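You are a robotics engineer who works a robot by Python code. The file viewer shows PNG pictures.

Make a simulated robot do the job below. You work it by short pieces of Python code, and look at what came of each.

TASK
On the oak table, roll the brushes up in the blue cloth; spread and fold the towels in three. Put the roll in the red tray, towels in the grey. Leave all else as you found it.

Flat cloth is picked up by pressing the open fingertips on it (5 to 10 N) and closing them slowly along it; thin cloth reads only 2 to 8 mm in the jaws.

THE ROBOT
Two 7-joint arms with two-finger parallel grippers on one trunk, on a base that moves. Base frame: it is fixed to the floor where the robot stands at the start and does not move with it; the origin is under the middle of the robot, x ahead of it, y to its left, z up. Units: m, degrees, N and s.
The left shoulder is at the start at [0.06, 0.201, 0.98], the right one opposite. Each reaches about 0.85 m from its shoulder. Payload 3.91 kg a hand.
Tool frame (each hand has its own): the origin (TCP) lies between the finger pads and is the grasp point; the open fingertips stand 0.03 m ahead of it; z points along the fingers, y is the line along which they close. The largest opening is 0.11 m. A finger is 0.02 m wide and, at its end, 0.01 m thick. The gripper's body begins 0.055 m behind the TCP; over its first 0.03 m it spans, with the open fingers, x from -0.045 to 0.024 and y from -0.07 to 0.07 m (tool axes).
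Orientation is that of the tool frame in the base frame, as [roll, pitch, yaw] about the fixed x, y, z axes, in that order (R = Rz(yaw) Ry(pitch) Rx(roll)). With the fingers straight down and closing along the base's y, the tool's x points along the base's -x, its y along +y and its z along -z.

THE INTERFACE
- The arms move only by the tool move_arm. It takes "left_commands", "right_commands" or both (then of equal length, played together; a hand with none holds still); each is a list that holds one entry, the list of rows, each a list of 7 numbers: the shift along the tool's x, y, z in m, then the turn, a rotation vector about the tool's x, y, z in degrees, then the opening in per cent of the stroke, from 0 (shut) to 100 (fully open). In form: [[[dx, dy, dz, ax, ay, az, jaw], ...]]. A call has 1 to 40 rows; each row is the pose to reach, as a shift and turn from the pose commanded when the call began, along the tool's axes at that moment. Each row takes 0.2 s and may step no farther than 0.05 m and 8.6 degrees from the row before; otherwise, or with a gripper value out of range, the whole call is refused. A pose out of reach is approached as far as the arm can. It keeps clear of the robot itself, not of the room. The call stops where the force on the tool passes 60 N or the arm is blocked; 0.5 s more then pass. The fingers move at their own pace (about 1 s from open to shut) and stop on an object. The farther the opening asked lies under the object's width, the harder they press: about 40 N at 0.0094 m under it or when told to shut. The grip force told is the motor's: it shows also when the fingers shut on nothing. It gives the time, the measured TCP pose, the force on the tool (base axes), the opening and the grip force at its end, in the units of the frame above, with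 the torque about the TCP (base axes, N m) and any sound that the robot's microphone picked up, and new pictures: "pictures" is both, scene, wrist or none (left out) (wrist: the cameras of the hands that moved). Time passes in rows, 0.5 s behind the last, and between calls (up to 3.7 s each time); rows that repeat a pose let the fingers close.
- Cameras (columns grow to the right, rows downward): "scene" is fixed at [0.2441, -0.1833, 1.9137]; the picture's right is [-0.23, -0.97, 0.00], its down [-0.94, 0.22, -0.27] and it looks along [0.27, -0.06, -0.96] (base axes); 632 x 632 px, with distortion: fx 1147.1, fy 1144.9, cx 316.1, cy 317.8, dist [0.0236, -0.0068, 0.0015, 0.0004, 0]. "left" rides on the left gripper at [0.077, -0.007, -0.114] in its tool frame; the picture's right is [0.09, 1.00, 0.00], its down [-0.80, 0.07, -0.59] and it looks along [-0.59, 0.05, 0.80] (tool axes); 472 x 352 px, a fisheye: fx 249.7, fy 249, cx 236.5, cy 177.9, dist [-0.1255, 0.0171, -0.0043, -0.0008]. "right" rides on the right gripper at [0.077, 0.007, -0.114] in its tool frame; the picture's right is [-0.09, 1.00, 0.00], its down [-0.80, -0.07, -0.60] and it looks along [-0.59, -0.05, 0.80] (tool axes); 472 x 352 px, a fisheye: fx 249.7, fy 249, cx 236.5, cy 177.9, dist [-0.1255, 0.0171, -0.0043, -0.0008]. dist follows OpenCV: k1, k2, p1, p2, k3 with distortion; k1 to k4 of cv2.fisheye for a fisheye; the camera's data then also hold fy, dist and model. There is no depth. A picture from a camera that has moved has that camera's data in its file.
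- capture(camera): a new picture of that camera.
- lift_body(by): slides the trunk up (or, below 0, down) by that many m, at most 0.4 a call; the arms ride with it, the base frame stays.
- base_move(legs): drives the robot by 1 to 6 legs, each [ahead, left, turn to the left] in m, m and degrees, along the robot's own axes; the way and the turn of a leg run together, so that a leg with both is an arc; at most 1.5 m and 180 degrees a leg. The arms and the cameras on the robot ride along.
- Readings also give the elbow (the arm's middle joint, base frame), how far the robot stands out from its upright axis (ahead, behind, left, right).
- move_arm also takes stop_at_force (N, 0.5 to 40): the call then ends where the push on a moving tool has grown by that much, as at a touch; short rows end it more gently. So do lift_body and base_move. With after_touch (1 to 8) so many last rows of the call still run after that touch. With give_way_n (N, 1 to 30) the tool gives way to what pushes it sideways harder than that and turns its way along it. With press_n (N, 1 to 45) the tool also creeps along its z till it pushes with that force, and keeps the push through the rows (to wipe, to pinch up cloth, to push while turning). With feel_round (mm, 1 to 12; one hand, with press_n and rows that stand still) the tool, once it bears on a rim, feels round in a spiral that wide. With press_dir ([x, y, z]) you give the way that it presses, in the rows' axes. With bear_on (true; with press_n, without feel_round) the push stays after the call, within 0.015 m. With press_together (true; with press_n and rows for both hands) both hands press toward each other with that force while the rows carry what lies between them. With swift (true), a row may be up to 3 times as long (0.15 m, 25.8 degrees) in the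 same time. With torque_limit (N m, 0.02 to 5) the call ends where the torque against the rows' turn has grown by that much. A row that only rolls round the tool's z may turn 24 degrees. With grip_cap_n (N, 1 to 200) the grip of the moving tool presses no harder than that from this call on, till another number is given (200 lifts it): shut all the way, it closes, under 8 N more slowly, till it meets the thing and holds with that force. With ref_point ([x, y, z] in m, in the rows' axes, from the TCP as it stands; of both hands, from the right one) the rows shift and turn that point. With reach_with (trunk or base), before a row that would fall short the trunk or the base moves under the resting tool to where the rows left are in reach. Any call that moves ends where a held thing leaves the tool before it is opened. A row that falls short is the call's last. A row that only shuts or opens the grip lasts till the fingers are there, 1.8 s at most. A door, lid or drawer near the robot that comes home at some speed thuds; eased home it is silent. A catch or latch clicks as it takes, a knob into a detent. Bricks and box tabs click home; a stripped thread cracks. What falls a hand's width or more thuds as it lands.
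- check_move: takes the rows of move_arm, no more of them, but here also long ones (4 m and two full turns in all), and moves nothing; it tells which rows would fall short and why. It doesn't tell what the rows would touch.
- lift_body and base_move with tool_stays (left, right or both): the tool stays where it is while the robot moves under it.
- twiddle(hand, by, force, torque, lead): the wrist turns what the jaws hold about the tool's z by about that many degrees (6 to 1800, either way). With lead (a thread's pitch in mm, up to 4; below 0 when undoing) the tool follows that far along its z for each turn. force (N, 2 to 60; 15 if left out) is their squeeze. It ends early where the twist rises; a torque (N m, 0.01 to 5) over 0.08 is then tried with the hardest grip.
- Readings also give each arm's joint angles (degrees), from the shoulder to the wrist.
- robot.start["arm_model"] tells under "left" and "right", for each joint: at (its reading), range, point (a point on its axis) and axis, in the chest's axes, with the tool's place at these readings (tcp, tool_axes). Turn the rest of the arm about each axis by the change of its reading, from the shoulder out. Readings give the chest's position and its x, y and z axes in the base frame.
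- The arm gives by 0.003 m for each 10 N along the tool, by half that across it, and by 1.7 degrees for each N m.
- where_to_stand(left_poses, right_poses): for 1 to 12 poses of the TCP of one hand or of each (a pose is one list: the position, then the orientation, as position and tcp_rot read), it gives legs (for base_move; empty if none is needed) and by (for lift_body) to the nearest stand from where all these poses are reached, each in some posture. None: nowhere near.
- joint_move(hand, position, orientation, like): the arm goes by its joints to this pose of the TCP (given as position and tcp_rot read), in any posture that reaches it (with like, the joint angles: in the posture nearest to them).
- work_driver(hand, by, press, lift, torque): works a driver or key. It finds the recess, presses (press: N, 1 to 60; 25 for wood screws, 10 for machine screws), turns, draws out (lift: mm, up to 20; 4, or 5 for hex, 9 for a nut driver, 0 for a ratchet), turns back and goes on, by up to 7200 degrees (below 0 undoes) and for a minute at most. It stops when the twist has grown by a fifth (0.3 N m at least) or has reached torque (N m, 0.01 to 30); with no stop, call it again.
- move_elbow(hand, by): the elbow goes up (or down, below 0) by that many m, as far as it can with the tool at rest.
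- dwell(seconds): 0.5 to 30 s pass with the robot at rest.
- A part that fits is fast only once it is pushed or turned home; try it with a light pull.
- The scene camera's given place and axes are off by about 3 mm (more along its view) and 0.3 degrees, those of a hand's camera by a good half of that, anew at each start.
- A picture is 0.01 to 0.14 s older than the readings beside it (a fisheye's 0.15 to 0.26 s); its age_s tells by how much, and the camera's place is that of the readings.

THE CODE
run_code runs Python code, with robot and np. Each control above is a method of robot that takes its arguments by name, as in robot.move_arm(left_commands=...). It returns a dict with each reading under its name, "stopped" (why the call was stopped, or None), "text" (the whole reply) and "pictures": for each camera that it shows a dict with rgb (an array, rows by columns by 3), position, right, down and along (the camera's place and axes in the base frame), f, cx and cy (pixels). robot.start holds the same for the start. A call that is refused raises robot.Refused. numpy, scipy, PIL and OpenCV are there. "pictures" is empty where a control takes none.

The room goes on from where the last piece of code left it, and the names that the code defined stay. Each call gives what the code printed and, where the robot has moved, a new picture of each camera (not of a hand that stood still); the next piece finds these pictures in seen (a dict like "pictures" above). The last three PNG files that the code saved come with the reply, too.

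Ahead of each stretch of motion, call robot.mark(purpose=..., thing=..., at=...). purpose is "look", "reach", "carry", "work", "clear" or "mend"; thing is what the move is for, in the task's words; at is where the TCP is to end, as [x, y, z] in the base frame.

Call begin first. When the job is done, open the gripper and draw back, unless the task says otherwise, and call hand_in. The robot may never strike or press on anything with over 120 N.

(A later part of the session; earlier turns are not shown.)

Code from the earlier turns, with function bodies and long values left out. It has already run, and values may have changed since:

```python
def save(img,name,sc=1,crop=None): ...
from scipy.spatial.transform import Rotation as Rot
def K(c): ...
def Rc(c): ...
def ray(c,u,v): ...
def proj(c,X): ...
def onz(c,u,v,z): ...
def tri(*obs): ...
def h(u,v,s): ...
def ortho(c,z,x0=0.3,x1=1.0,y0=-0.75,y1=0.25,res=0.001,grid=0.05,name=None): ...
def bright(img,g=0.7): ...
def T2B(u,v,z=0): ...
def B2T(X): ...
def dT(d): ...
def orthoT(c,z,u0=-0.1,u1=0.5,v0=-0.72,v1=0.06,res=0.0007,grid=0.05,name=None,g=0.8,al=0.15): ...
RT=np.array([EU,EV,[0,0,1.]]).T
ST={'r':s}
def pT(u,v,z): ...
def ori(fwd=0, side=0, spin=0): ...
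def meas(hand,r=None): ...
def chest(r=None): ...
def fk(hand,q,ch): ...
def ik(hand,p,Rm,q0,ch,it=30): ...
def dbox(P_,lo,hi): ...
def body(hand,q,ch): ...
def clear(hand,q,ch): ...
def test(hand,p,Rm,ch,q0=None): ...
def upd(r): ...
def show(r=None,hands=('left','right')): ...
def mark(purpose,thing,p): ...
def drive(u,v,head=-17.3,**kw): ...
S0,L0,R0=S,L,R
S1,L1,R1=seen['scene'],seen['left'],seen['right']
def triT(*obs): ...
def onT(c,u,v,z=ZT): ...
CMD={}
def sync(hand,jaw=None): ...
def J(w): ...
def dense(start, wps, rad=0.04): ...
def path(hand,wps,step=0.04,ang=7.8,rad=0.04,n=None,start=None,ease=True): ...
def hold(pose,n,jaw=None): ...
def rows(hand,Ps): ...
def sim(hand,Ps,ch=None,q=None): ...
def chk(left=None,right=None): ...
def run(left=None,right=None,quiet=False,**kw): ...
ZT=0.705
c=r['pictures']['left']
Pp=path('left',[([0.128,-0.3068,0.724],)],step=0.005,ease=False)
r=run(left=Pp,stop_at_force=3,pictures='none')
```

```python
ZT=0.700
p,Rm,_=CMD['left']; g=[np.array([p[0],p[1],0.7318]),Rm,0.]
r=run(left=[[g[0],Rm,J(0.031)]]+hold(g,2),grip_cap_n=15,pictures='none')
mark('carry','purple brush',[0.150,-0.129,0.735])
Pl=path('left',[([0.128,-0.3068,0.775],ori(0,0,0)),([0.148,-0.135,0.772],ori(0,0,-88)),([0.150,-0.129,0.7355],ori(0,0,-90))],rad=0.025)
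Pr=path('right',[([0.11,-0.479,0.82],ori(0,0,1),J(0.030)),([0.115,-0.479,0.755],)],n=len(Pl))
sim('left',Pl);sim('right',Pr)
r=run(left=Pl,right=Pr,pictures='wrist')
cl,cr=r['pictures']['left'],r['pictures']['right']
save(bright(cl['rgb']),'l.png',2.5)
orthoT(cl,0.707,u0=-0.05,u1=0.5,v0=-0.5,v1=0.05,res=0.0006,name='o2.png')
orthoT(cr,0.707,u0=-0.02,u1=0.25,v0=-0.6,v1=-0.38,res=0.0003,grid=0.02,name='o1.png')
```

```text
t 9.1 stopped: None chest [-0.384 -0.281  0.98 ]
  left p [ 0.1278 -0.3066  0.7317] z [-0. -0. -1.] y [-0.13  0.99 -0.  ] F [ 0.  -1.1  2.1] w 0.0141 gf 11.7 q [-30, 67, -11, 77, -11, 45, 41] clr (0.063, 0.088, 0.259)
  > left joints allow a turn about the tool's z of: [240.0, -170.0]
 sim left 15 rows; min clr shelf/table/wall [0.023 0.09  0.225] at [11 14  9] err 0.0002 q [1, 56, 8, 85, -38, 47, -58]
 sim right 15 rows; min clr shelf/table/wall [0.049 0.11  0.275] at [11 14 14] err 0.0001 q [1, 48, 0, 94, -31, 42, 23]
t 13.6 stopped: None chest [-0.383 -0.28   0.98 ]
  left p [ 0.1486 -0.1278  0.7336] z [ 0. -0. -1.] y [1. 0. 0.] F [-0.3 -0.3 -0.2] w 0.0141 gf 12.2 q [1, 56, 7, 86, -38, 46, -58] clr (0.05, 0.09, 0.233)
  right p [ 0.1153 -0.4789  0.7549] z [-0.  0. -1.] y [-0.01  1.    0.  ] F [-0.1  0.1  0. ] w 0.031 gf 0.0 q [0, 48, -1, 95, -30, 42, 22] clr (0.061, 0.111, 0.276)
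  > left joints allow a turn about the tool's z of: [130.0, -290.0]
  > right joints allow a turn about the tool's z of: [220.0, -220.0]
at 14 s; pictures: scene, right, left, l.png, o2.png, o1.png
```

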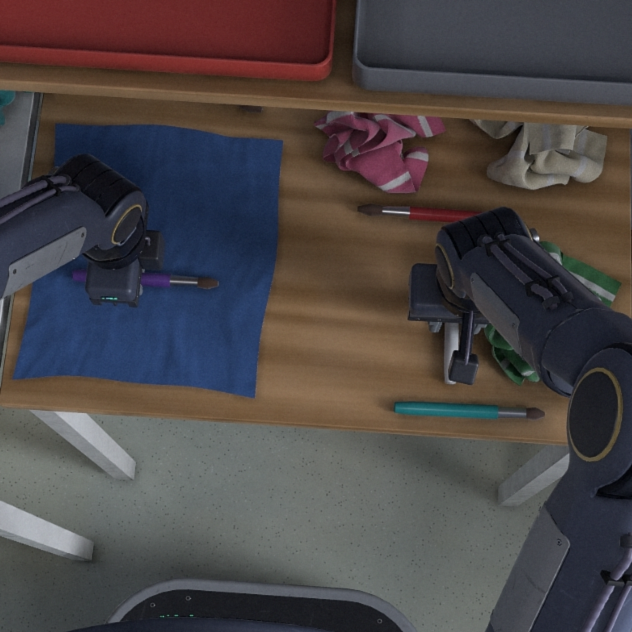

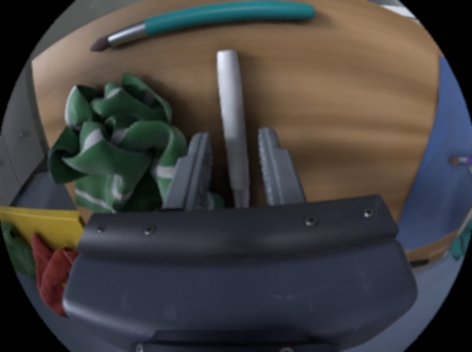

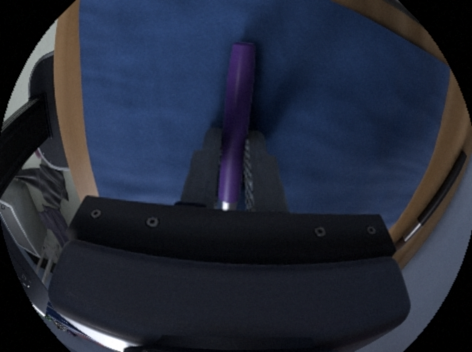

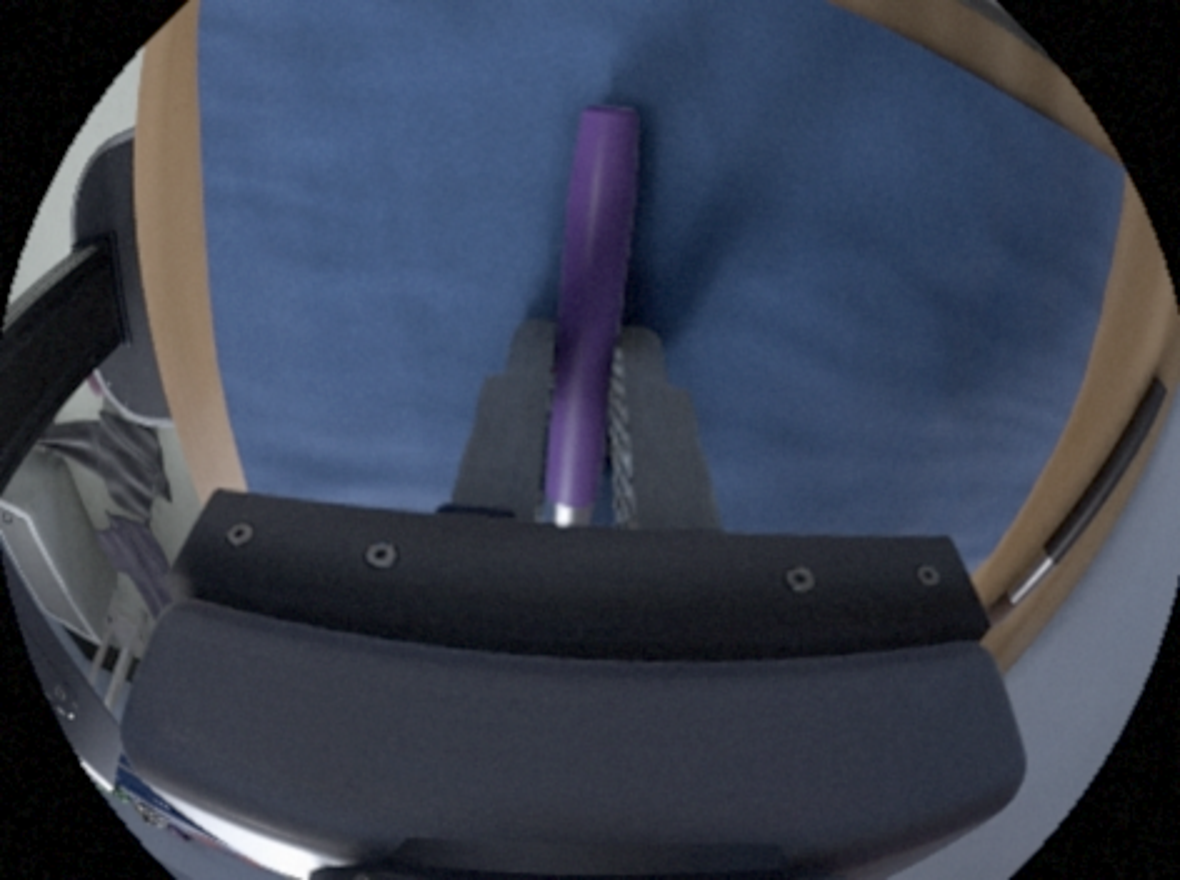

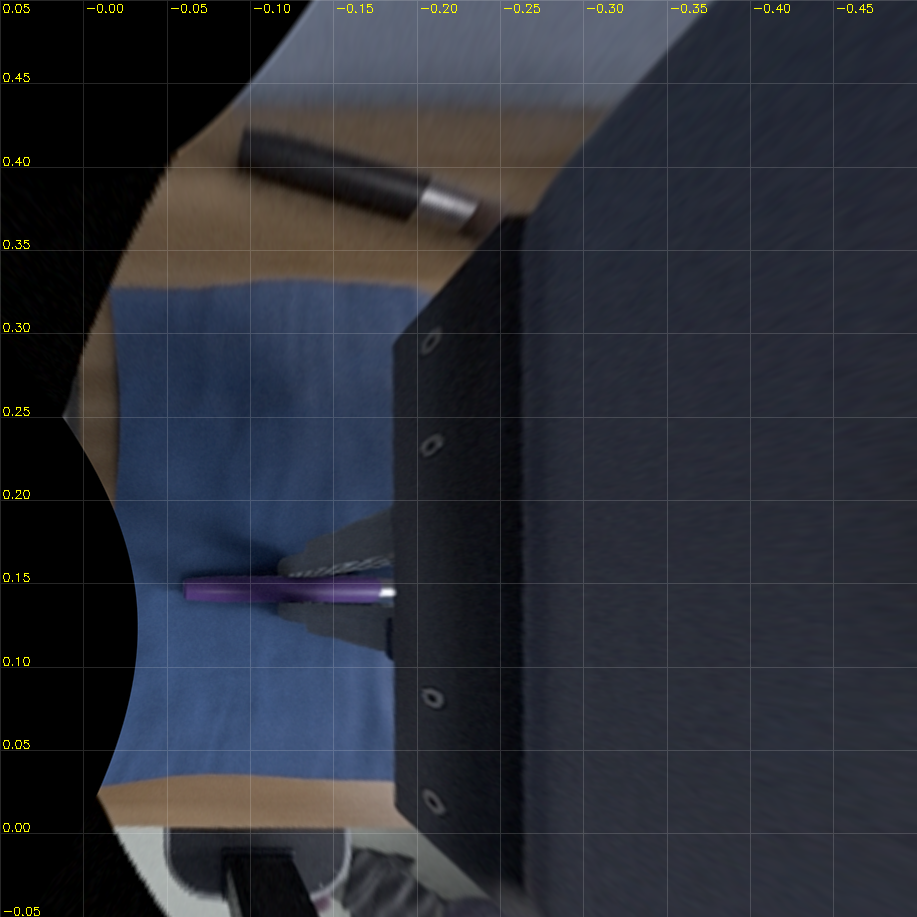

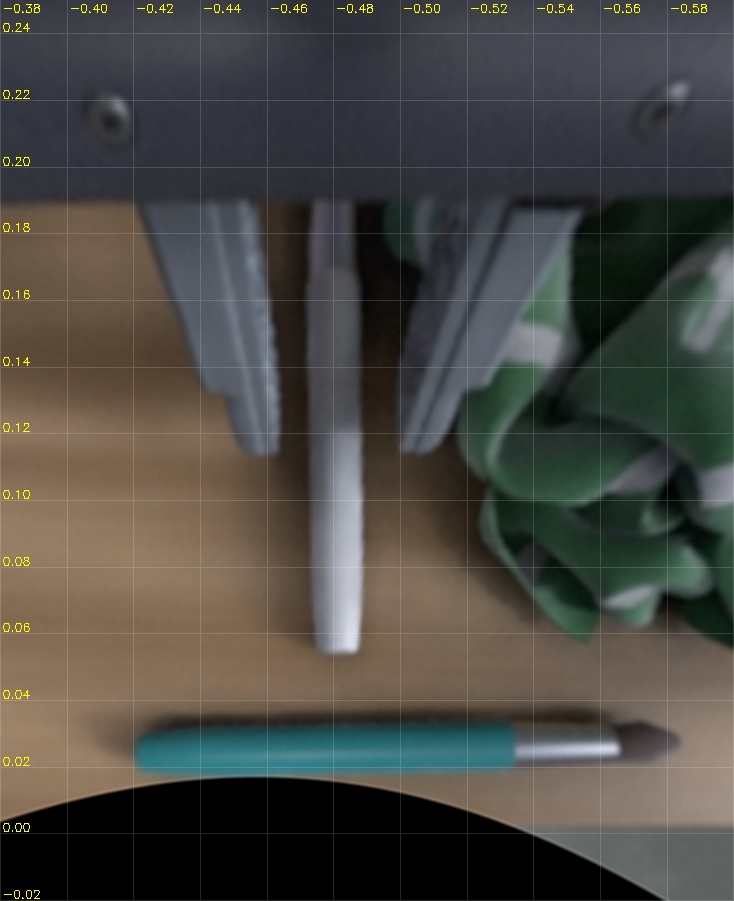

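```python
def run(left=None,right=None,quiet=False,**kw):
    n=max(len(left or []),len(right or [])); A={}
    for hd,Ps in (('left',left),('right',right)):
        if Ps: A[hd]=Ps+hold(Ps[-1],n-len(Ps))
    for i in range(0,n,40):
        k=dict(kw)
        for hd,Ps in A.items(): k[hd+'_commands']=[rows(hd,Ps[i:i+40])]
        r=upd(robot.move_arm(**k))
        for hd,Ps in A.items():
            last=Ps[i:i+40][-1]; p,Rm=meas(hd); err=np.linalg.norm(p-last[0]); ea=np.degrees(Rot.from_matrix(Rm@last[1].T).magnitude())
            F=RT.T@np.array(r[hd+'_ft_force'])
            if np.linalg.norm(F)>3.5:
                Ft=Rm.T@F; p=p-Rm@(Ft*[0.00015,0.00015,0.0003])
            CMD[hd]=[p,Rm,last[2]]
            if (err>0.005 or ea>2.5) and not(r['stopped'] or 'press_n' in kw): print('!! off',hd,round(err,4),round(ea,1))
        if r['stopped']: break
    if not quiet: show(r,tuple(A))
    return r
sync('left');sync('right')
mark('reach','white brush',[0.118,-0.4805,0.732])
o=hold(CMD['left'],3,J(0.023))
Pl=o+path('left',[([0.148,-0.128,0.775],),([0.05,0.04,0.84],ori(0,-15,-45),J(0.035))],start=o[-1],rad=0.025)
d=path('right',[([0.118,-0.4805,0.7322],)],step=0.012)
Pr=d+hold(d[-1],6,0.)
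sim('left',Pl)
r=run(left=Pl,right=Pr,grip_cap_n=15,pictures='none')
```

```text
sim left 12 rows; min clr shelf/table/wall [0.025 0.089 0.231] at [4 0 0] err 0.0001 q [28, 27, 9, 101, -11, 52, -57]
t 16.5 stopped: None chest [-0.384 -0.279  0.98 ]
  left p [0.0499 0.0405 0.84  ] z [ 0.   -0.26 -0.97] y [ 0.71  0.68 -0.18] F [0.2 0.2 0.2] w 0.0341 gf 0.1 q [28, 26, 9, 101, -11, 52, -58] clr (0.115, 0.176, 0.32)
  right p [ 0.1184 -0.48    0.7322] z [-0.  0. -1.] y [-0.01  1.    0.  ] F [0. 0. 0.] w 0.0141 gf 12.0 q [1, 51, -2, 94, -31, 39, 22] clr (0.073, 0.088, 0.273)
  > left joints allow a turn about the tool's z of: [150.0, -290.0]
  > right joints allow a turn about the tool's z of: [220.0, -220.0]
at 17 s; pictures: scene, right, left
```

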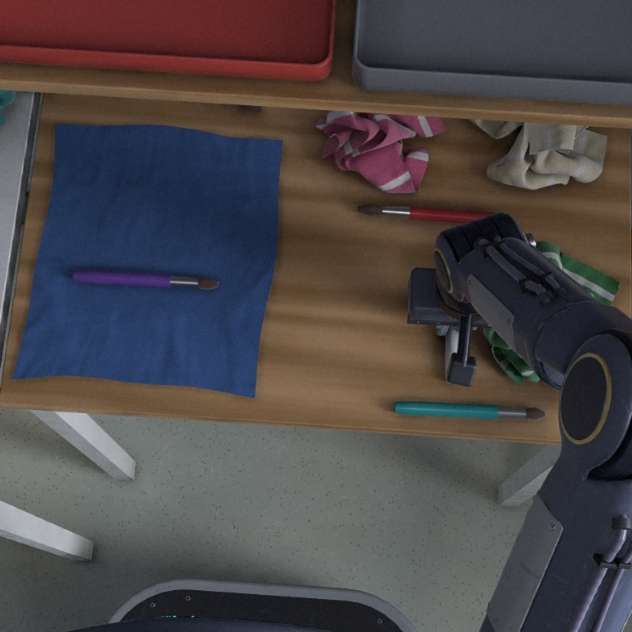

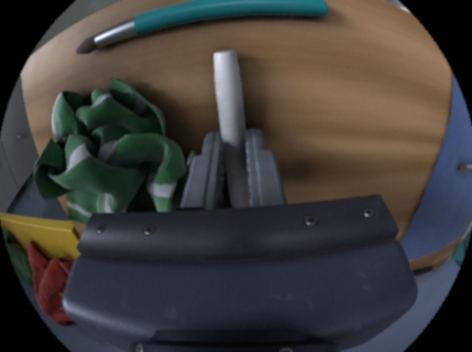

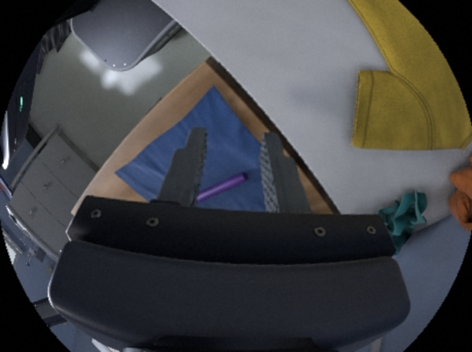

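```python
def tcp_at(c,Rm,d): return np.array(c,float)-Rm[:,2]*d
Rp=ori(28,0,-90); pp=tcp_at([0.1315,-0.126,0.7175],Rp,0.0247)
mark('carry','white brush',pp)
Pr=path('right',[([0.118,-0.475,0.785],ori(0,0,0)),(pp+[0,-0.012,0.04],ori(27,0,-87)),(pp,Rp)],rad=0.03)
sim('right',Pr)
r=run(right=Pr,pictures='both')
orthoT(r['pictures']['scene'],0.709,u0=0.0,u1=0.36,v0=-0.33,v1=0.03,res=0.0004,name='o1.png')
save(bright(r['pictures']['right']['rgb']),'r.png',2)
```

```text
sim right 15 rows; min clr shelf/table/wall [0.049 0.055 0.266] at [ 1 14  5] err 0.0002 q [-65, 80, -36, 79, 4, 23, 139]
t 20.8 stopped: None chest [-0.384 -0.278  0.98 ]
  right p [ 0.1185 -0.1261  0.7388] z [ 0.47 -0.   -0.88] y [0.88 0.01 0.47] F [0.3 0.4 0. ] w 0.0141 gf 12.2 q [-65, 80, -36, 80, 3, 22, 140] clr (0.152, 0.055, 0.297)
  > right joints allow a turn about the tool's z of: [70.0, -360.0]
at 21 s; pictures: scene, right, o1.png, r.png
```

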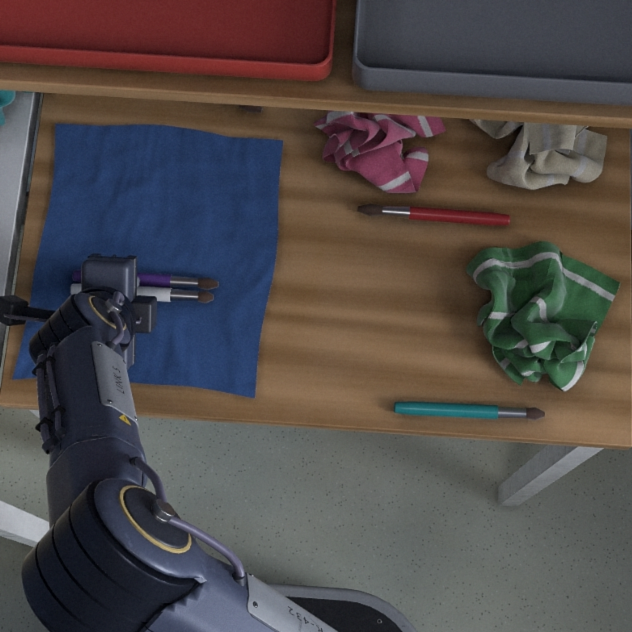

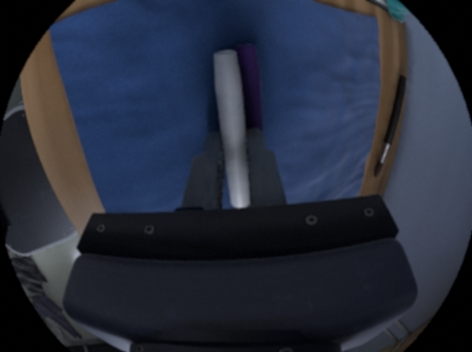

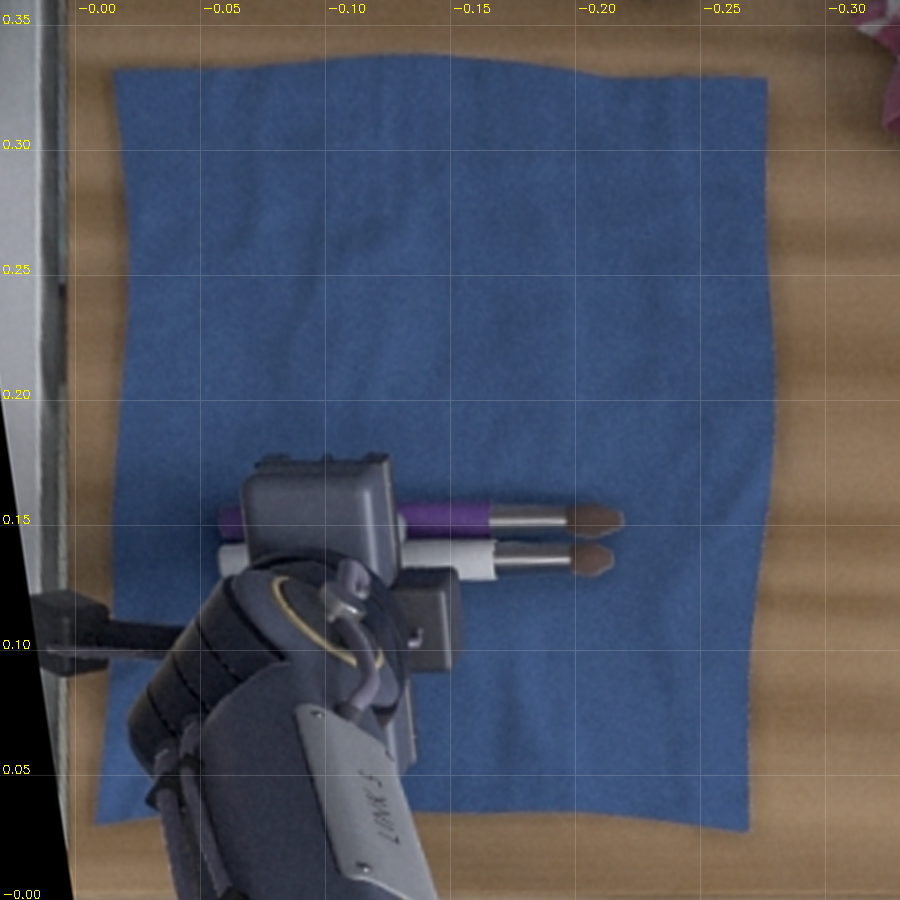

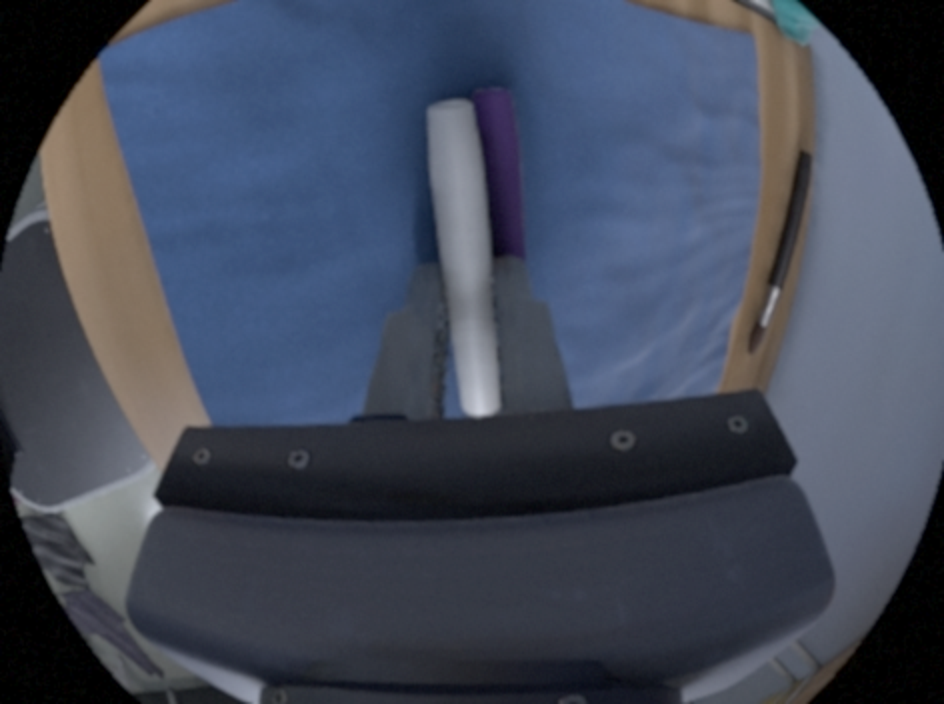

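```python
mark('reach','teal brush',[0.026,-0.485,0.732])
o=hold(CMD['right'],3,J(0.0205)); p,Rm,_=o[-1]
Pr=o+path('right',[(p-Rm[:,2]*0.05,),([0.03,-0.475,0.785],ori(0,0,-89),J(0.032)),([0.026,-0.485,0.7322],)],start=o[-1],rad=0.03)
sim('right',Pr)
r=run(right=Pr,pictures='both')
orthoT(r['pictures']['scene'],0.709,u0=0.0,u1=0.36,v0=-0.33,v1=0.03,res=0.0004,name='o1.png')
```

```text
sim right 16 rows; min clr shelf/table/wall [0.138 0.054 0.296] at [12  0  0] err 0.0 q [-16, 46, -24, 114, -7, 23, 94]
t 24.8 stopped: None chest [-0.384 -0.279  0.98 ]
  right p [ 0.0244 -0.4854  0.7324] z [-0.  0. -1.] y [ 1.    0.01 -0.  ] F [-0.1 -0.   0. ] w 0.0311 gf 0.1 q [-18, 46, -26, 115, -5, 22, 93] clr (0.156, 0.088, 0.356)
  > right joints allow a turn about the tool's z of: [140.0, -320.0]
at 25 s; pictures: scene, right, o1.png
```

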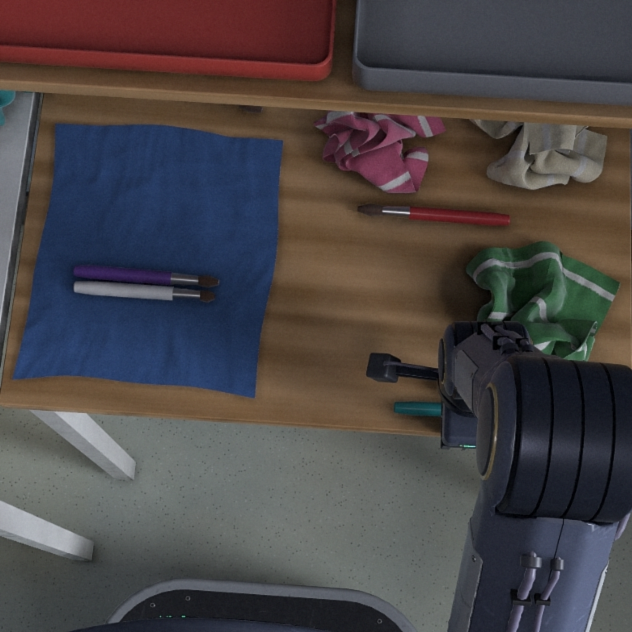

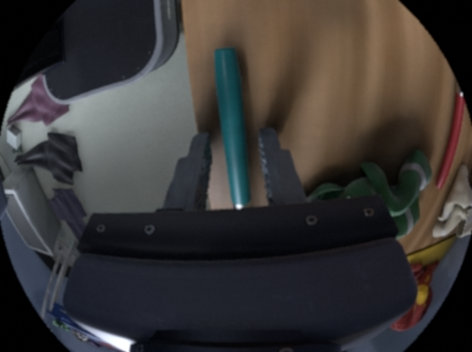

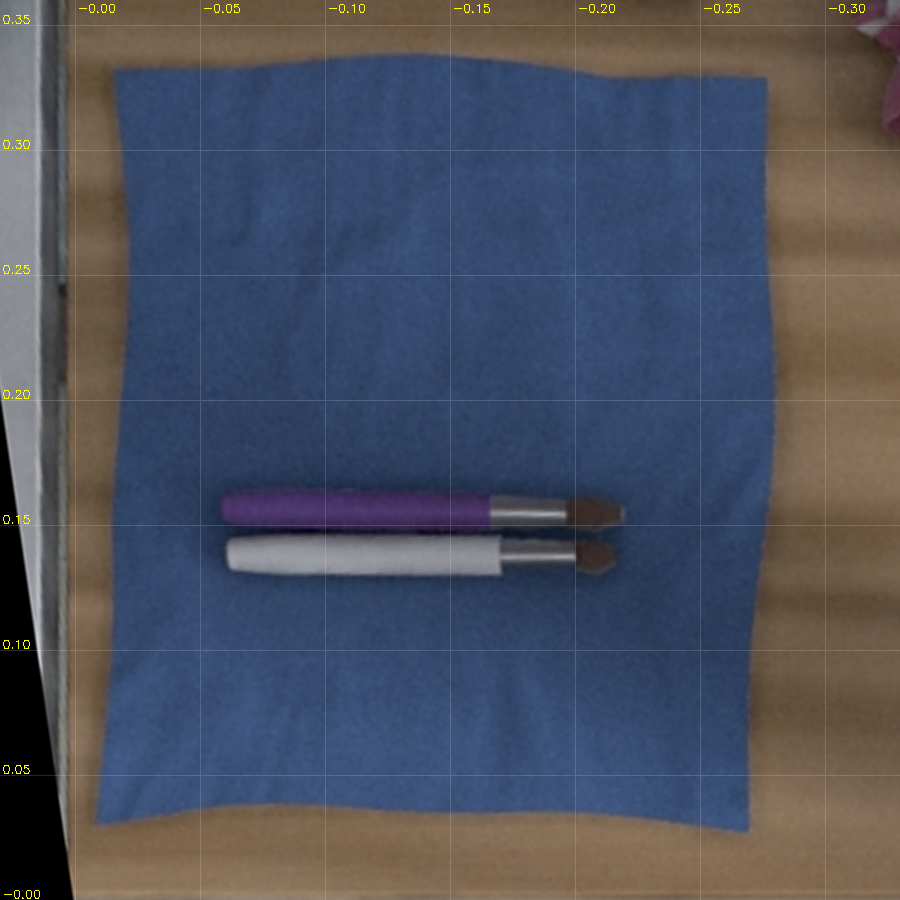

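```python
r=run(right=hold(CMD['right'],2,0.),grip_cap_n=15,pictures='none')
assert r['right_grip_width']>0.008
pp=tcp_at([0.1165,-0.1255,0.7175],Rp,0.0249)
mark('carry','teal brush',pp)
Pr=path('right',[([0.03,-0.48,0.78],),(pp+[-0.003,-0.012,0.04],ori(27,0,-90)),(pp,Rp)],rad=0.03)
Pr+=hold(Pr[-1],1)+hold(Pr[-1],3,J(0.0205))
r=run(right=Pr,pictures='none')
# red brush: end (0.247,-0.538), tip (0.251,-0.369); under the shelf edge, so lean the hand
Rr=ori(14,25,-91); cr_=np.array([0.2485,-0.472,0.7075])
def tip_low(Rm,w):
    return min((Rm@[x,y,0.03])[2] for x in(-0.01,0.01) for y in(-w/2-0.01,w/2+0.01))
print(tip_low(Rr,0.028),tip_low(Rr,0.014))
pg=cr_-Rr[:,2]*0.03
p,Rm,_=CMD['right']
Pr=path('right',[(p-Rm[:,2]*0.045,),(pg-Rr[:,2]*0.05+[-0.03,0,0],Rr,J(0.03)),(pg-Rr[:,2]*0.02,)],rad=0.03)
sim('right',Pr)
for Rx_ in [ori(14,0,-91),ori(20,0,-91),ori(14,25,-91),ori(14,35,-91),ori(14,-25,-91)]:
    print(test('right',cr_-Rx_[:,2]*0.03,Rx_,chest()),Rx_[:,1].round(2))
```

```text
t 27.1 stopped: None chest [-0.384 -0.279  0.98 ]
  right p [ 0.0252 -0.4857  0.7325] z [-0. -0. -1.] y [ 1.    0.01 -0.  ] F [-0.8  0.4  1.9] w 0.0141 gf 12.6 q [-18, 46, -26, 114, -5, 23, 93] clr (0.155, 0.089, 0.355)
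  > right joints allow a turn about the tool's z of: [140.0, -320.0]
t 30.9 stopped: None chest [-0.384 -0.278  0.98 ]
  right p [ 0.1038 -0.125   0.7407] z [ 0.47  0.01 -0.88] y [ 0.88 -0.    0.47] F [ 0.2  0.4 -0.1] w 0.0201 gf 0.0 q [-67, 79, -36, 83, 4, 21, 140] clr (0.164, 0.057, 0.312)
  > right joints allow a turn about the tool's z of: [70.0, -360.0]
-0.035729719881461106 -0.034246793692239985
 sim right 13 rows; min clr shelf/table/wall [0.03  0.066 0.159] at [11 12 12] err 0.0 q [19, 58, 12, 72, -4, 38, 81]
(array([-10.,  61., -18.,  74.,  -7.,  33.,  96.]), 0.0, array([-0.034, -0.488,  1.15 ]), (0.025, 0.073, 0.154)) [ 0.97 -0.02  0.24]
(array([-10.,  59., -19.,  80., -10.,  22.,  99.]), 0.0, array([-0.04 , -0.489,  1.16 ]), (0.044, 0.063, 0.164)) [ 0.94 -0.02  0.34]
(array([19., 61., 14., 71., -7., 37., 83.]), 0.0, array([-0.049, -0.627,  1.104]), (0.046, 0.048, 0.154)) [ 0.97 -0.12  0.21]
(array([30., 65., 27., 68., -8., 41., 79.]), 0.0, array([-0.061, -0.67 ,  1.065]), (0.064, 0.036, 0.154)) [ 0.97 -0.15  0.19]
(array([-30.,  75., -42.,  70., -10.,  38., 111.]), 0.0, array([-0.044, -0.353,  1.118]), (0.045, 0.056, 0.154)) [0.97 0.09 0.23]
at 31 s; pictures: scene, right
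```

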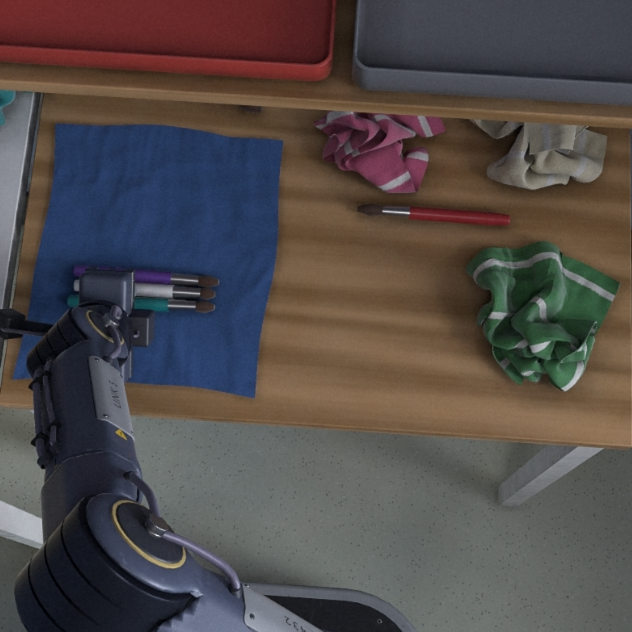

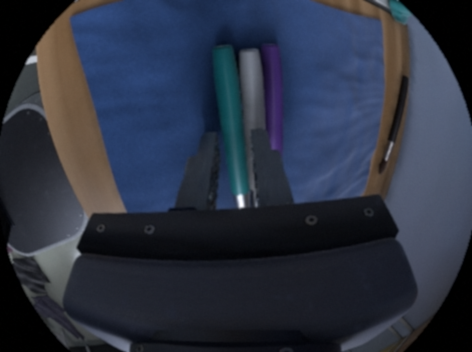

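```python
def ori2(yaw,across,along,spin=-90):
    # brush along v turned by yaw; across: fingers tip forward about the brush; along: fingers tip toward +v about the closing line
    return Rot.from_euler('z',yaw,degrees=True).as_matrix()@Rot.from_euler('y',-across,degrees=True).as_matrix()@Rot.from_euler('x',along,degrees=True).as_matrix()@ori(0,0,spin)
def grasp_pose(c,Rm,w=0.014,gap=0.0012):
    z=ZT+gap-tip_low(Rm,w); d=(z-c[2])/-Rm[2,2]; return np.array(c)-Rm[:,2]*d,d
for a,b in [(6,35),(8,30),(10,25),(10,35),(8,45)]:
    Rx_=ori2(-1,a,b); pg,d=grasp_pose(cr_,Rx_); print('red',a,b,round(d,4),test('right',pg,Rx_,chest()),test('right',pg+[-0.01,0,0.025],Rx_,chest())[3])
cb=np.array([0.391,-0.166,0.7075])
for du,dv in [(0,0),(0.05,0.03),(0.08,0.04)]:
  ch=(chest()[0]+[du,dv,0],np.eye(3))
  for y,a,b in [(-15.5,10,50),(-15.5,12,60),(-30,8,50),(-40,5,50),(-30,8,60)]:
    Rx_=ori2(y,a,b); pg,d=grasp_pose(cb,Rx_); print('black',du,dv,y,a,b,round(d,4),test('right',pg,Rx_,ch))
```

```text
red 6 35 0.0315 (array([24., 68., 21., 57., -3., 56., 74.]), 0.0001, array([-0.041, -0.643,  1.058]), (0.045, 0.045, 0.138)) (0.03, 0.07, 0.148)
red 8 30 0.0312 (array([21., 65., 17., 61., -4., 50., 75.]), 0.0001, array([-0.041, -0.632,  1.078]), (0.039, 0.049, 0.141)) (0.023, 0.074, 0.151)
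red 10 25 0.0309 (array([18., 62., 12., 65., -5., 45., 78.]), 0.0, array([-0.041, -0.618,  1.097]), (0.035, 0.053, 0.144)) (0.019, 0.078, 0.154)
red 10 35 0.0329 (array([27., 66., 24., 61., -7., 51., 73.]), 0.0001, array([-0.051, -0.658,  1.06 ]), (0.053, 0.041, 0.142)) (0.033, 0.066, 0.152)
red 8 45 0.0344 (array([32., 73., 33., 53., -7., 60., 69.]), 0.0001, array([-0.054, -0.676,  1.016]), (0.074, 0.029, 0.138)) (0.054, 0.054, 0.148)
black 0 0 -15.5 10 50 0.0366 (array([ -8., 102.,  20.,   4.,   9.,  52.,  93.]), 0.0155, array([ 0.002, -0.413,  0.927]), (0.085, 0.02, 0.035))
black 0 0 -15.5 12 60 0.0417 (array([ -4., 105.,  40.,   4.,   3.,  52.,  80.]), 0.0114, array([ 0.001, -0.429,  0.908]), (0.111, 0.004, 0.034))
black 0 0 -30 8 50 0.0357 (array([ -8.,  95.,  15.,  21.,   9.,  33., 107.]), 0.0, array([ 0.008, -0.425,  0.966]), (0.073, 0.021, 0.035))
black 0 0 -40 5 50 0.0344 (array([-10.,  92.,   9.,  31.,  12.,  23., 119.]), 0.0001, array([ 0.007, -0.42 ,  0.992]), (0.068, 0.024, 0.045))
black 0 0 -30 8 60 0.0394 (array([ 2., 97., 39., 28., -1., 27., 94.]), 0.0, array([ 0.01 , -0.473,  0.938]), (0.103, 0.006, 0.042))
black 0.05 0.03 -15.5 10 50 0.0366 (array([ 3., 88., 27., 39.,  2., 36., 90.]), 0.0001, array([ 0.062, -0.467,  0.987]), (0.045, 0.019, 0.02))
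black 0.05 0.03 -15.5 12 60 0.0417 (array([12., 93., 46., 40., -7., 36., 81.]), 0.0001, array([ 0.055, -0.507,  0.939]), (0.086, 0.002, 0.023))
black 0.05 0.03 -30 8 50 0.0357 (array([  1.,  83.,  23.,  52.,   2.,  18., 106.]), 0.0, array([ 0.06 , -0.47 ,  1.018]), (0.04, 0.021, 0.035))
black 0.05 0.03 -40 5 50 0.0344 (array([ -3.,  81.,  17.,  57.,   4.,   9., 118.]), 0.0, array([ 0.057, -0.453,  1.038]), (0.038, 0.024, 0.045))
black 0.05 0.03 -30 8 60 0.0394 (array([ 14.,  90.,  44.,  55., -13.,  15.,  99.]), 0.0001, array([ 0.053, -0.524,  0.956]), (0.085, 0.006, 0.042))
black 0.08 0.04 -15.5 10 50 0.0366 (array([ 7., 83., 30., 53., -2., 29., 91.]), 0.0, array([ 0.087, -0.493,  1.005]), (0.029, 0.019, 0.02))
black 0.08 0.04 -15.5 12 60 0.0417 (array([ 18.,  90.,  48.,  54., -13.,  29.,  84.]), 0.0001, array([ 0.076, -0.536,  0.944]), (0.078, 0.002, 0.023))
black 0.08 0.04 -30 8 50 0.0357 (array([  5.,  79.,  25.,  63.,  -3.,  11., 108.]), 0.0, array([ 0.085, -0.487,  1.033]), (0.025, 0.021, 0.035))
black 0.08 0.04 -40 5 50 0.0344 (array([  0.,  77.,  19.,  67.,  -0.,   3., 120.]), 0.0, array([ 0.083, -0.465,  1.053]), (0.021, 0.024, 0.045))
black 0.08 0.04 -30 8 60 0.0394 (array([ 18.,  87.,  44.,  66., -19.,   9., 104.]), 0.0001, array([ 0.075, -0.543,  0.964]), (0.074, 0.006, 0.042))
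at 31 s; pictures: none, as the robot has not moved
```

```python
Rr=ori2(-1.2,10,35); cr_=np.array([0.2485,-0.466,0.7075]); pg,dr=grasp_pose(cr_,Rr,0.028,0.0008)
mark('reach','red brush',pg)
p,Rm,_=CMD['right']
Pr=path('right',[(p-Rm[:,2]*0.045,),([0.19,-0.44,0.775],ori2(-1,12,28),J(0.028)),(pg-Rr[:,2]*0.032,Rr),(pg-Rr[:,2]*0.004,)],rad=0.02)
sim('right',Pr)
r=run(right=Pr,pictures='both')
orthoT(r['pictures']['scene'],0.709,u0=0.0,u1=0.36,v0=-0.33,v1=0.03,res=0.0004,name='o1.png')
save(bright(r['pictures']['right']['rgb']),'r.png',2)
```

```text
sim right 13 rows; min clr shelf/table/wall [0.027 0.045 0.143] at [10 12 12] err 0.0002 q [25, 65, 20, 62, -1, 50, 71]
t 34.5 stopped: None chest [-0.383 -0.279  0.98 ]
  right p [ 0.2429 -0.4876  0.7391] z [ 0.16  0.57 -0.81] y [ 0.98 -0.02  0.18] F [ 0.2  0.2 -0.1] w 0.0291 gf 0.0 q [24, 64, 18, 63, 1, 49, 69] clr (0.046, 0.047, 0.144)
  > right joints allow a turn about the tool's z of: [120.0, -270.0]
at 35 s; pictures: scene, right, o1.png, r.png
```

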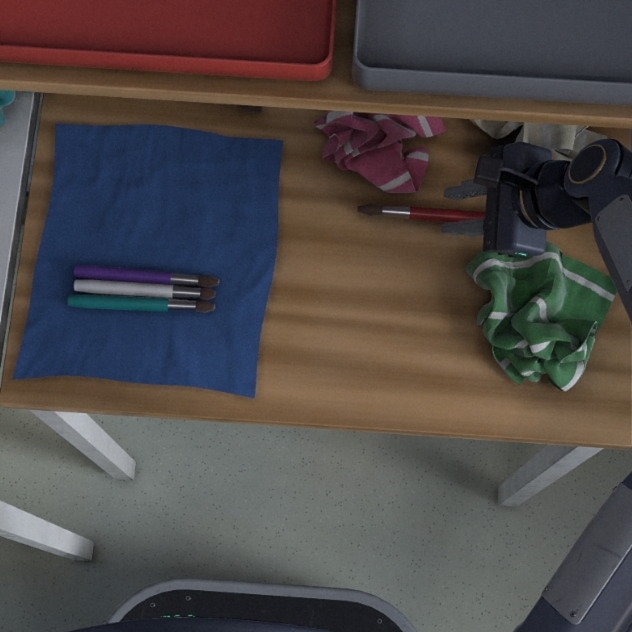

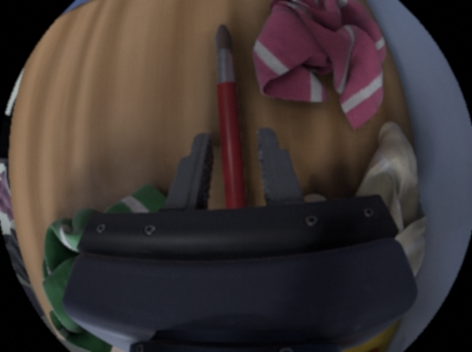

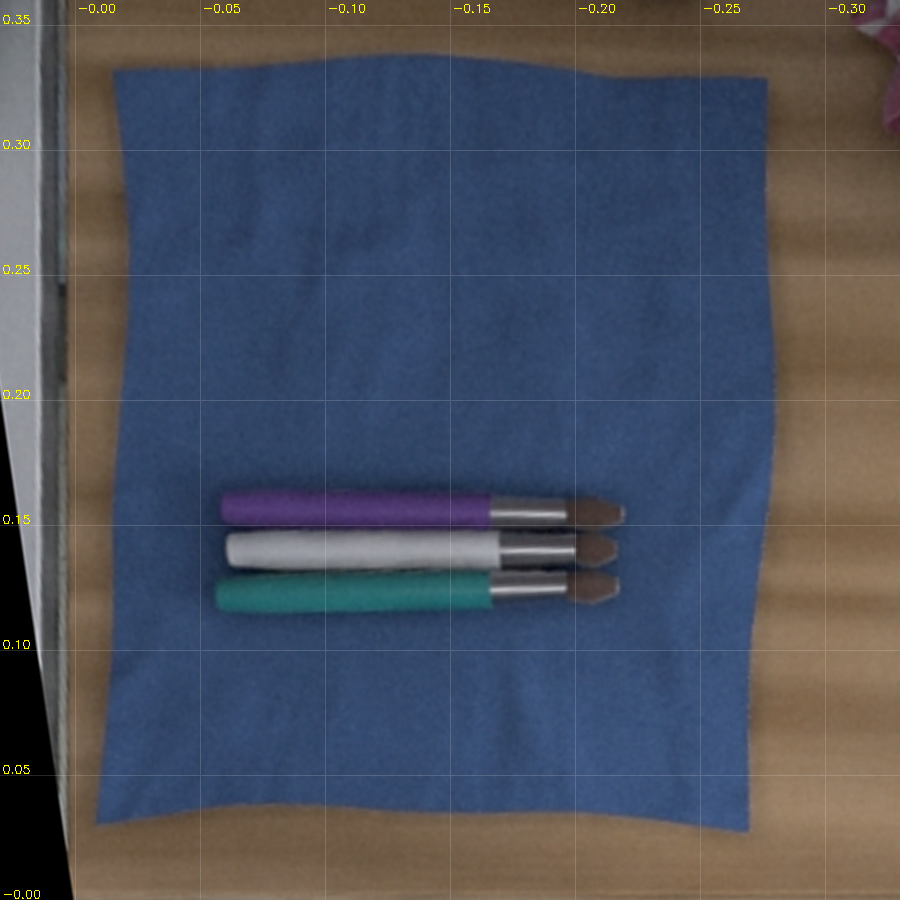

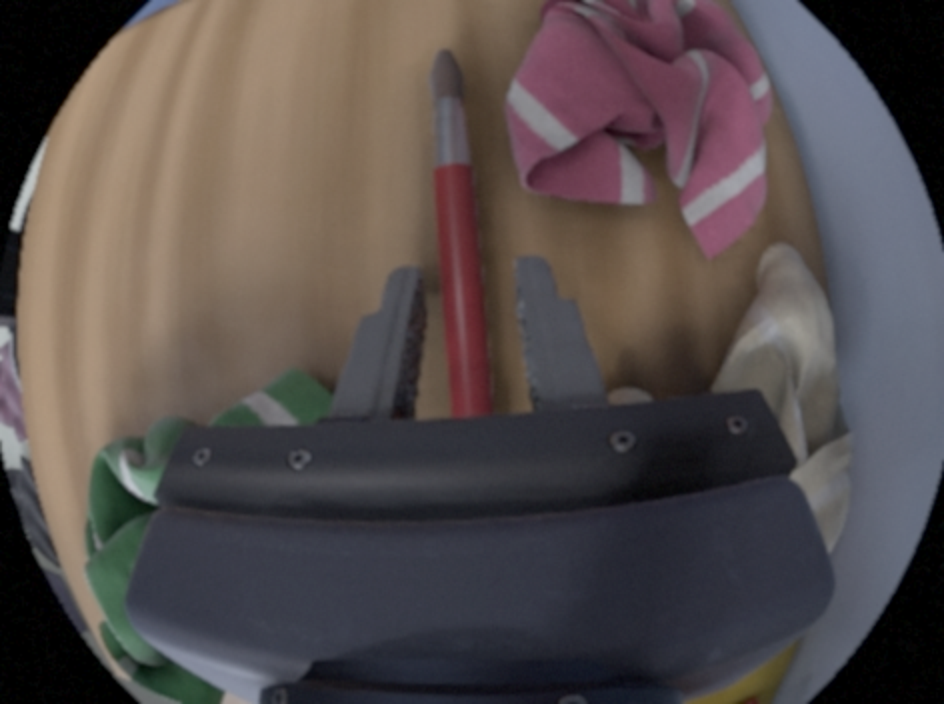

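```python
cr_=np.array([0.2475,-0.466,0.7075]); pg,dr=grasp_pose(cr_,Rr,0.018,0.0006)
d=path('right',[(pg,Rr,J(0.022))],n=1,ease=False)
r=run(right=d+hold(d[-1],2,0.),grip_cap_n=15,pictures='none')
assert r['right_grip_width']>0.008
Rq=ori2(0,0,35); pp=tcp_at([0.144,-0.150,0.7250],Rq,dr)
mark('carry','red brush',pp)
Pr=path('right',[(pg+[-0.012,0.005,0.03],),(pp+[0.0,-0.01,0.03],Rq),(pp,)],rad=0.02)
sim('right',Pr)
r=run(right=Pr,pictures='both')
orthoT(r['pictures']['scene'],0.712,u0=0.0,u1=0.36,v0=-0.33,v1=0.03,res=0.0004,name='o1.png')
save(bright(r['pictures']['right']['rgb']),'r.png',2)
```

```text
t 36.8 stopped: None chest [-0.383 -0.279  0.98 ]
  right p [ 0.243  -0.484   0.7334] z [ 0.15  0.57 -0.81] y [ 0.99 -0.02  0.17] F [ 0.1  0.4 -0.1] w 0.0138 gf 12.1 q [23, 65, 18, 63, 1, 49, 70] clr (0.049, 0.042, 0.144)
  > right joints allow a turn about the tool's z of: [120.0, -270.0]
 sim right 11 rows; min clr shelf/table/wall [0.028 0.06  0.151] at [1 0 0] err 0.0002 q [-11, 68, 13, 76, 4, 32, 102]
t 40.9 stopped: None chest [-0.383 -0.279  0.98 ]
  right p [ 0.143  -0.1697  0.7513] z [ 0.    0.57 -0.82] y [1. 0. 0.] F [-0.1  0.1 -0.1] w 0.0138 gf 12.1 q [-11, 68, 14, 77, 3, 31, 103] clr (0.068, 0.071, 0.238)
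  > right joints allow a turn about the tool's z of: [100.0, -320.0]
at 41 s; pictures: scene, right, o1.png, r.png
```

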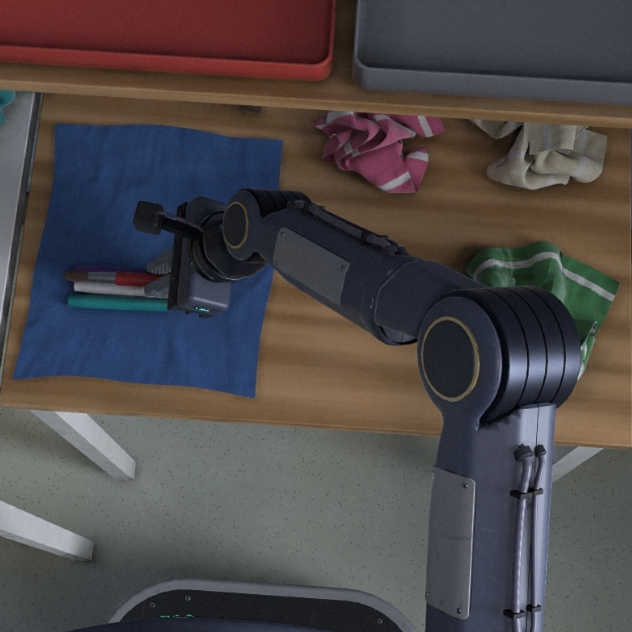

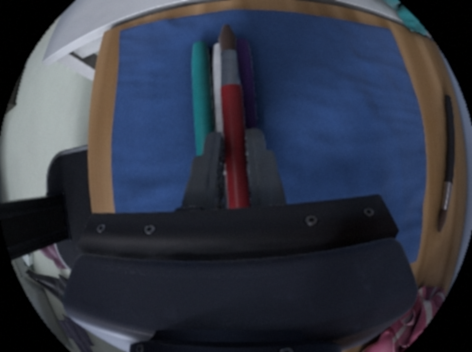

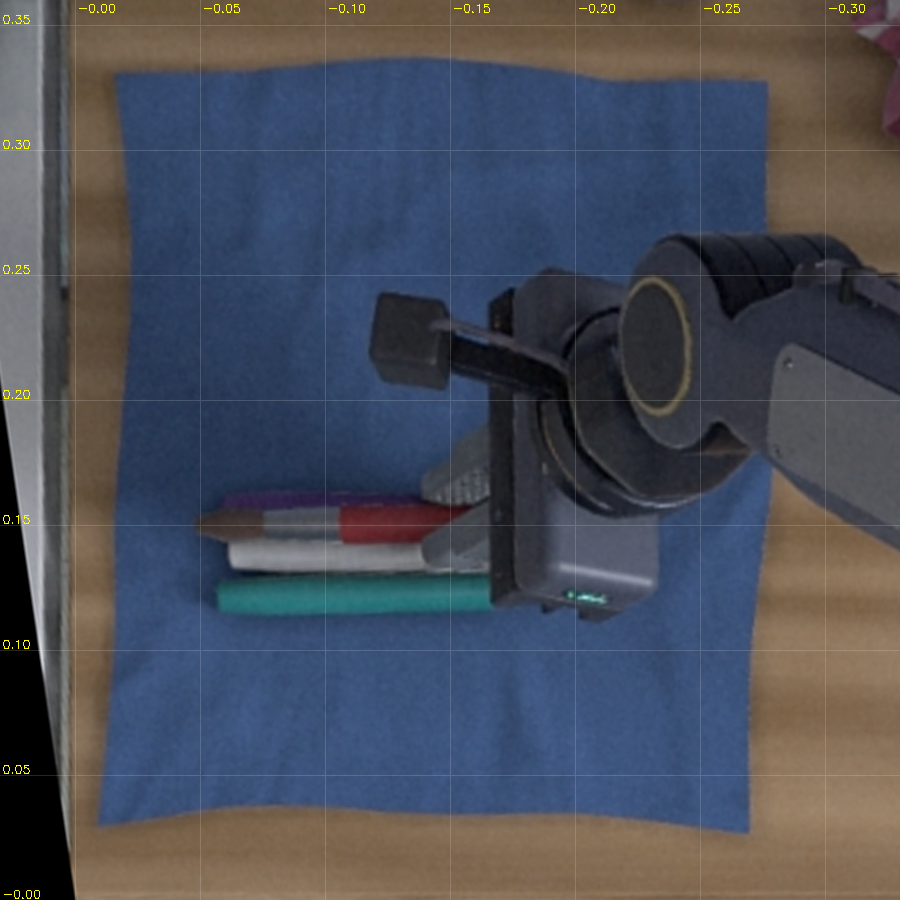

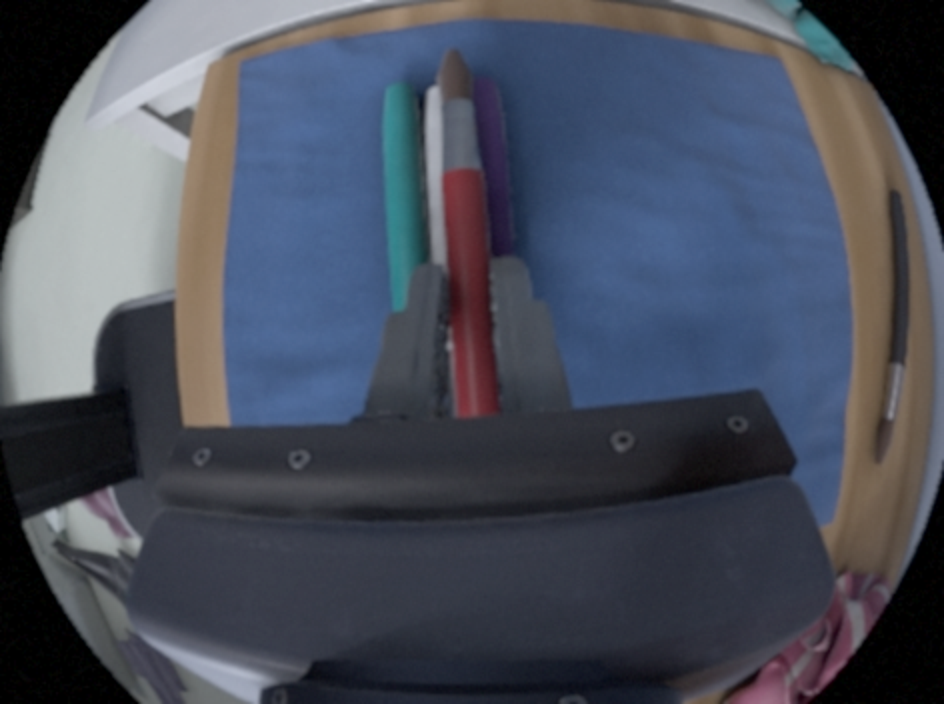

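```python
c=seen['right']
for nm,uv in dict(end=(896,190),fer=(898,363),hair=(889,418),tip=(879,462)).items(): print(nm,onT(c,*h(*uv,2),0.7075).round(4))
print('end',triT((c,*h(896,190,2)),(cl,*h(1160,384,2.5))),'fer',triT((c,*h(898,363,2)),(cl,*h(1050,558,2.5))))
orthoT(c,0.7075,u0=0.25,u1=0.5,v0=-0.45,v1=0.0,res=0.0004,grid=0.02,name='o1.png')
```

```text
end [ 0.4069 -0.0922  0.7075]
fer [ 0.376  -0.1966  0.7075]
hair [ 0.3668 -0.2265  0.7075]
tip [ 0.3601 -0.2506  0.7075]
end (array([ 0.4025, -0.0935,  0.7108]), [0.0002, 0.0002]) fer (array([ 0.3703, -0.1957,  0.7131]), [0.0008, 0.0008])
at 41 s; pictures: o1.png
```

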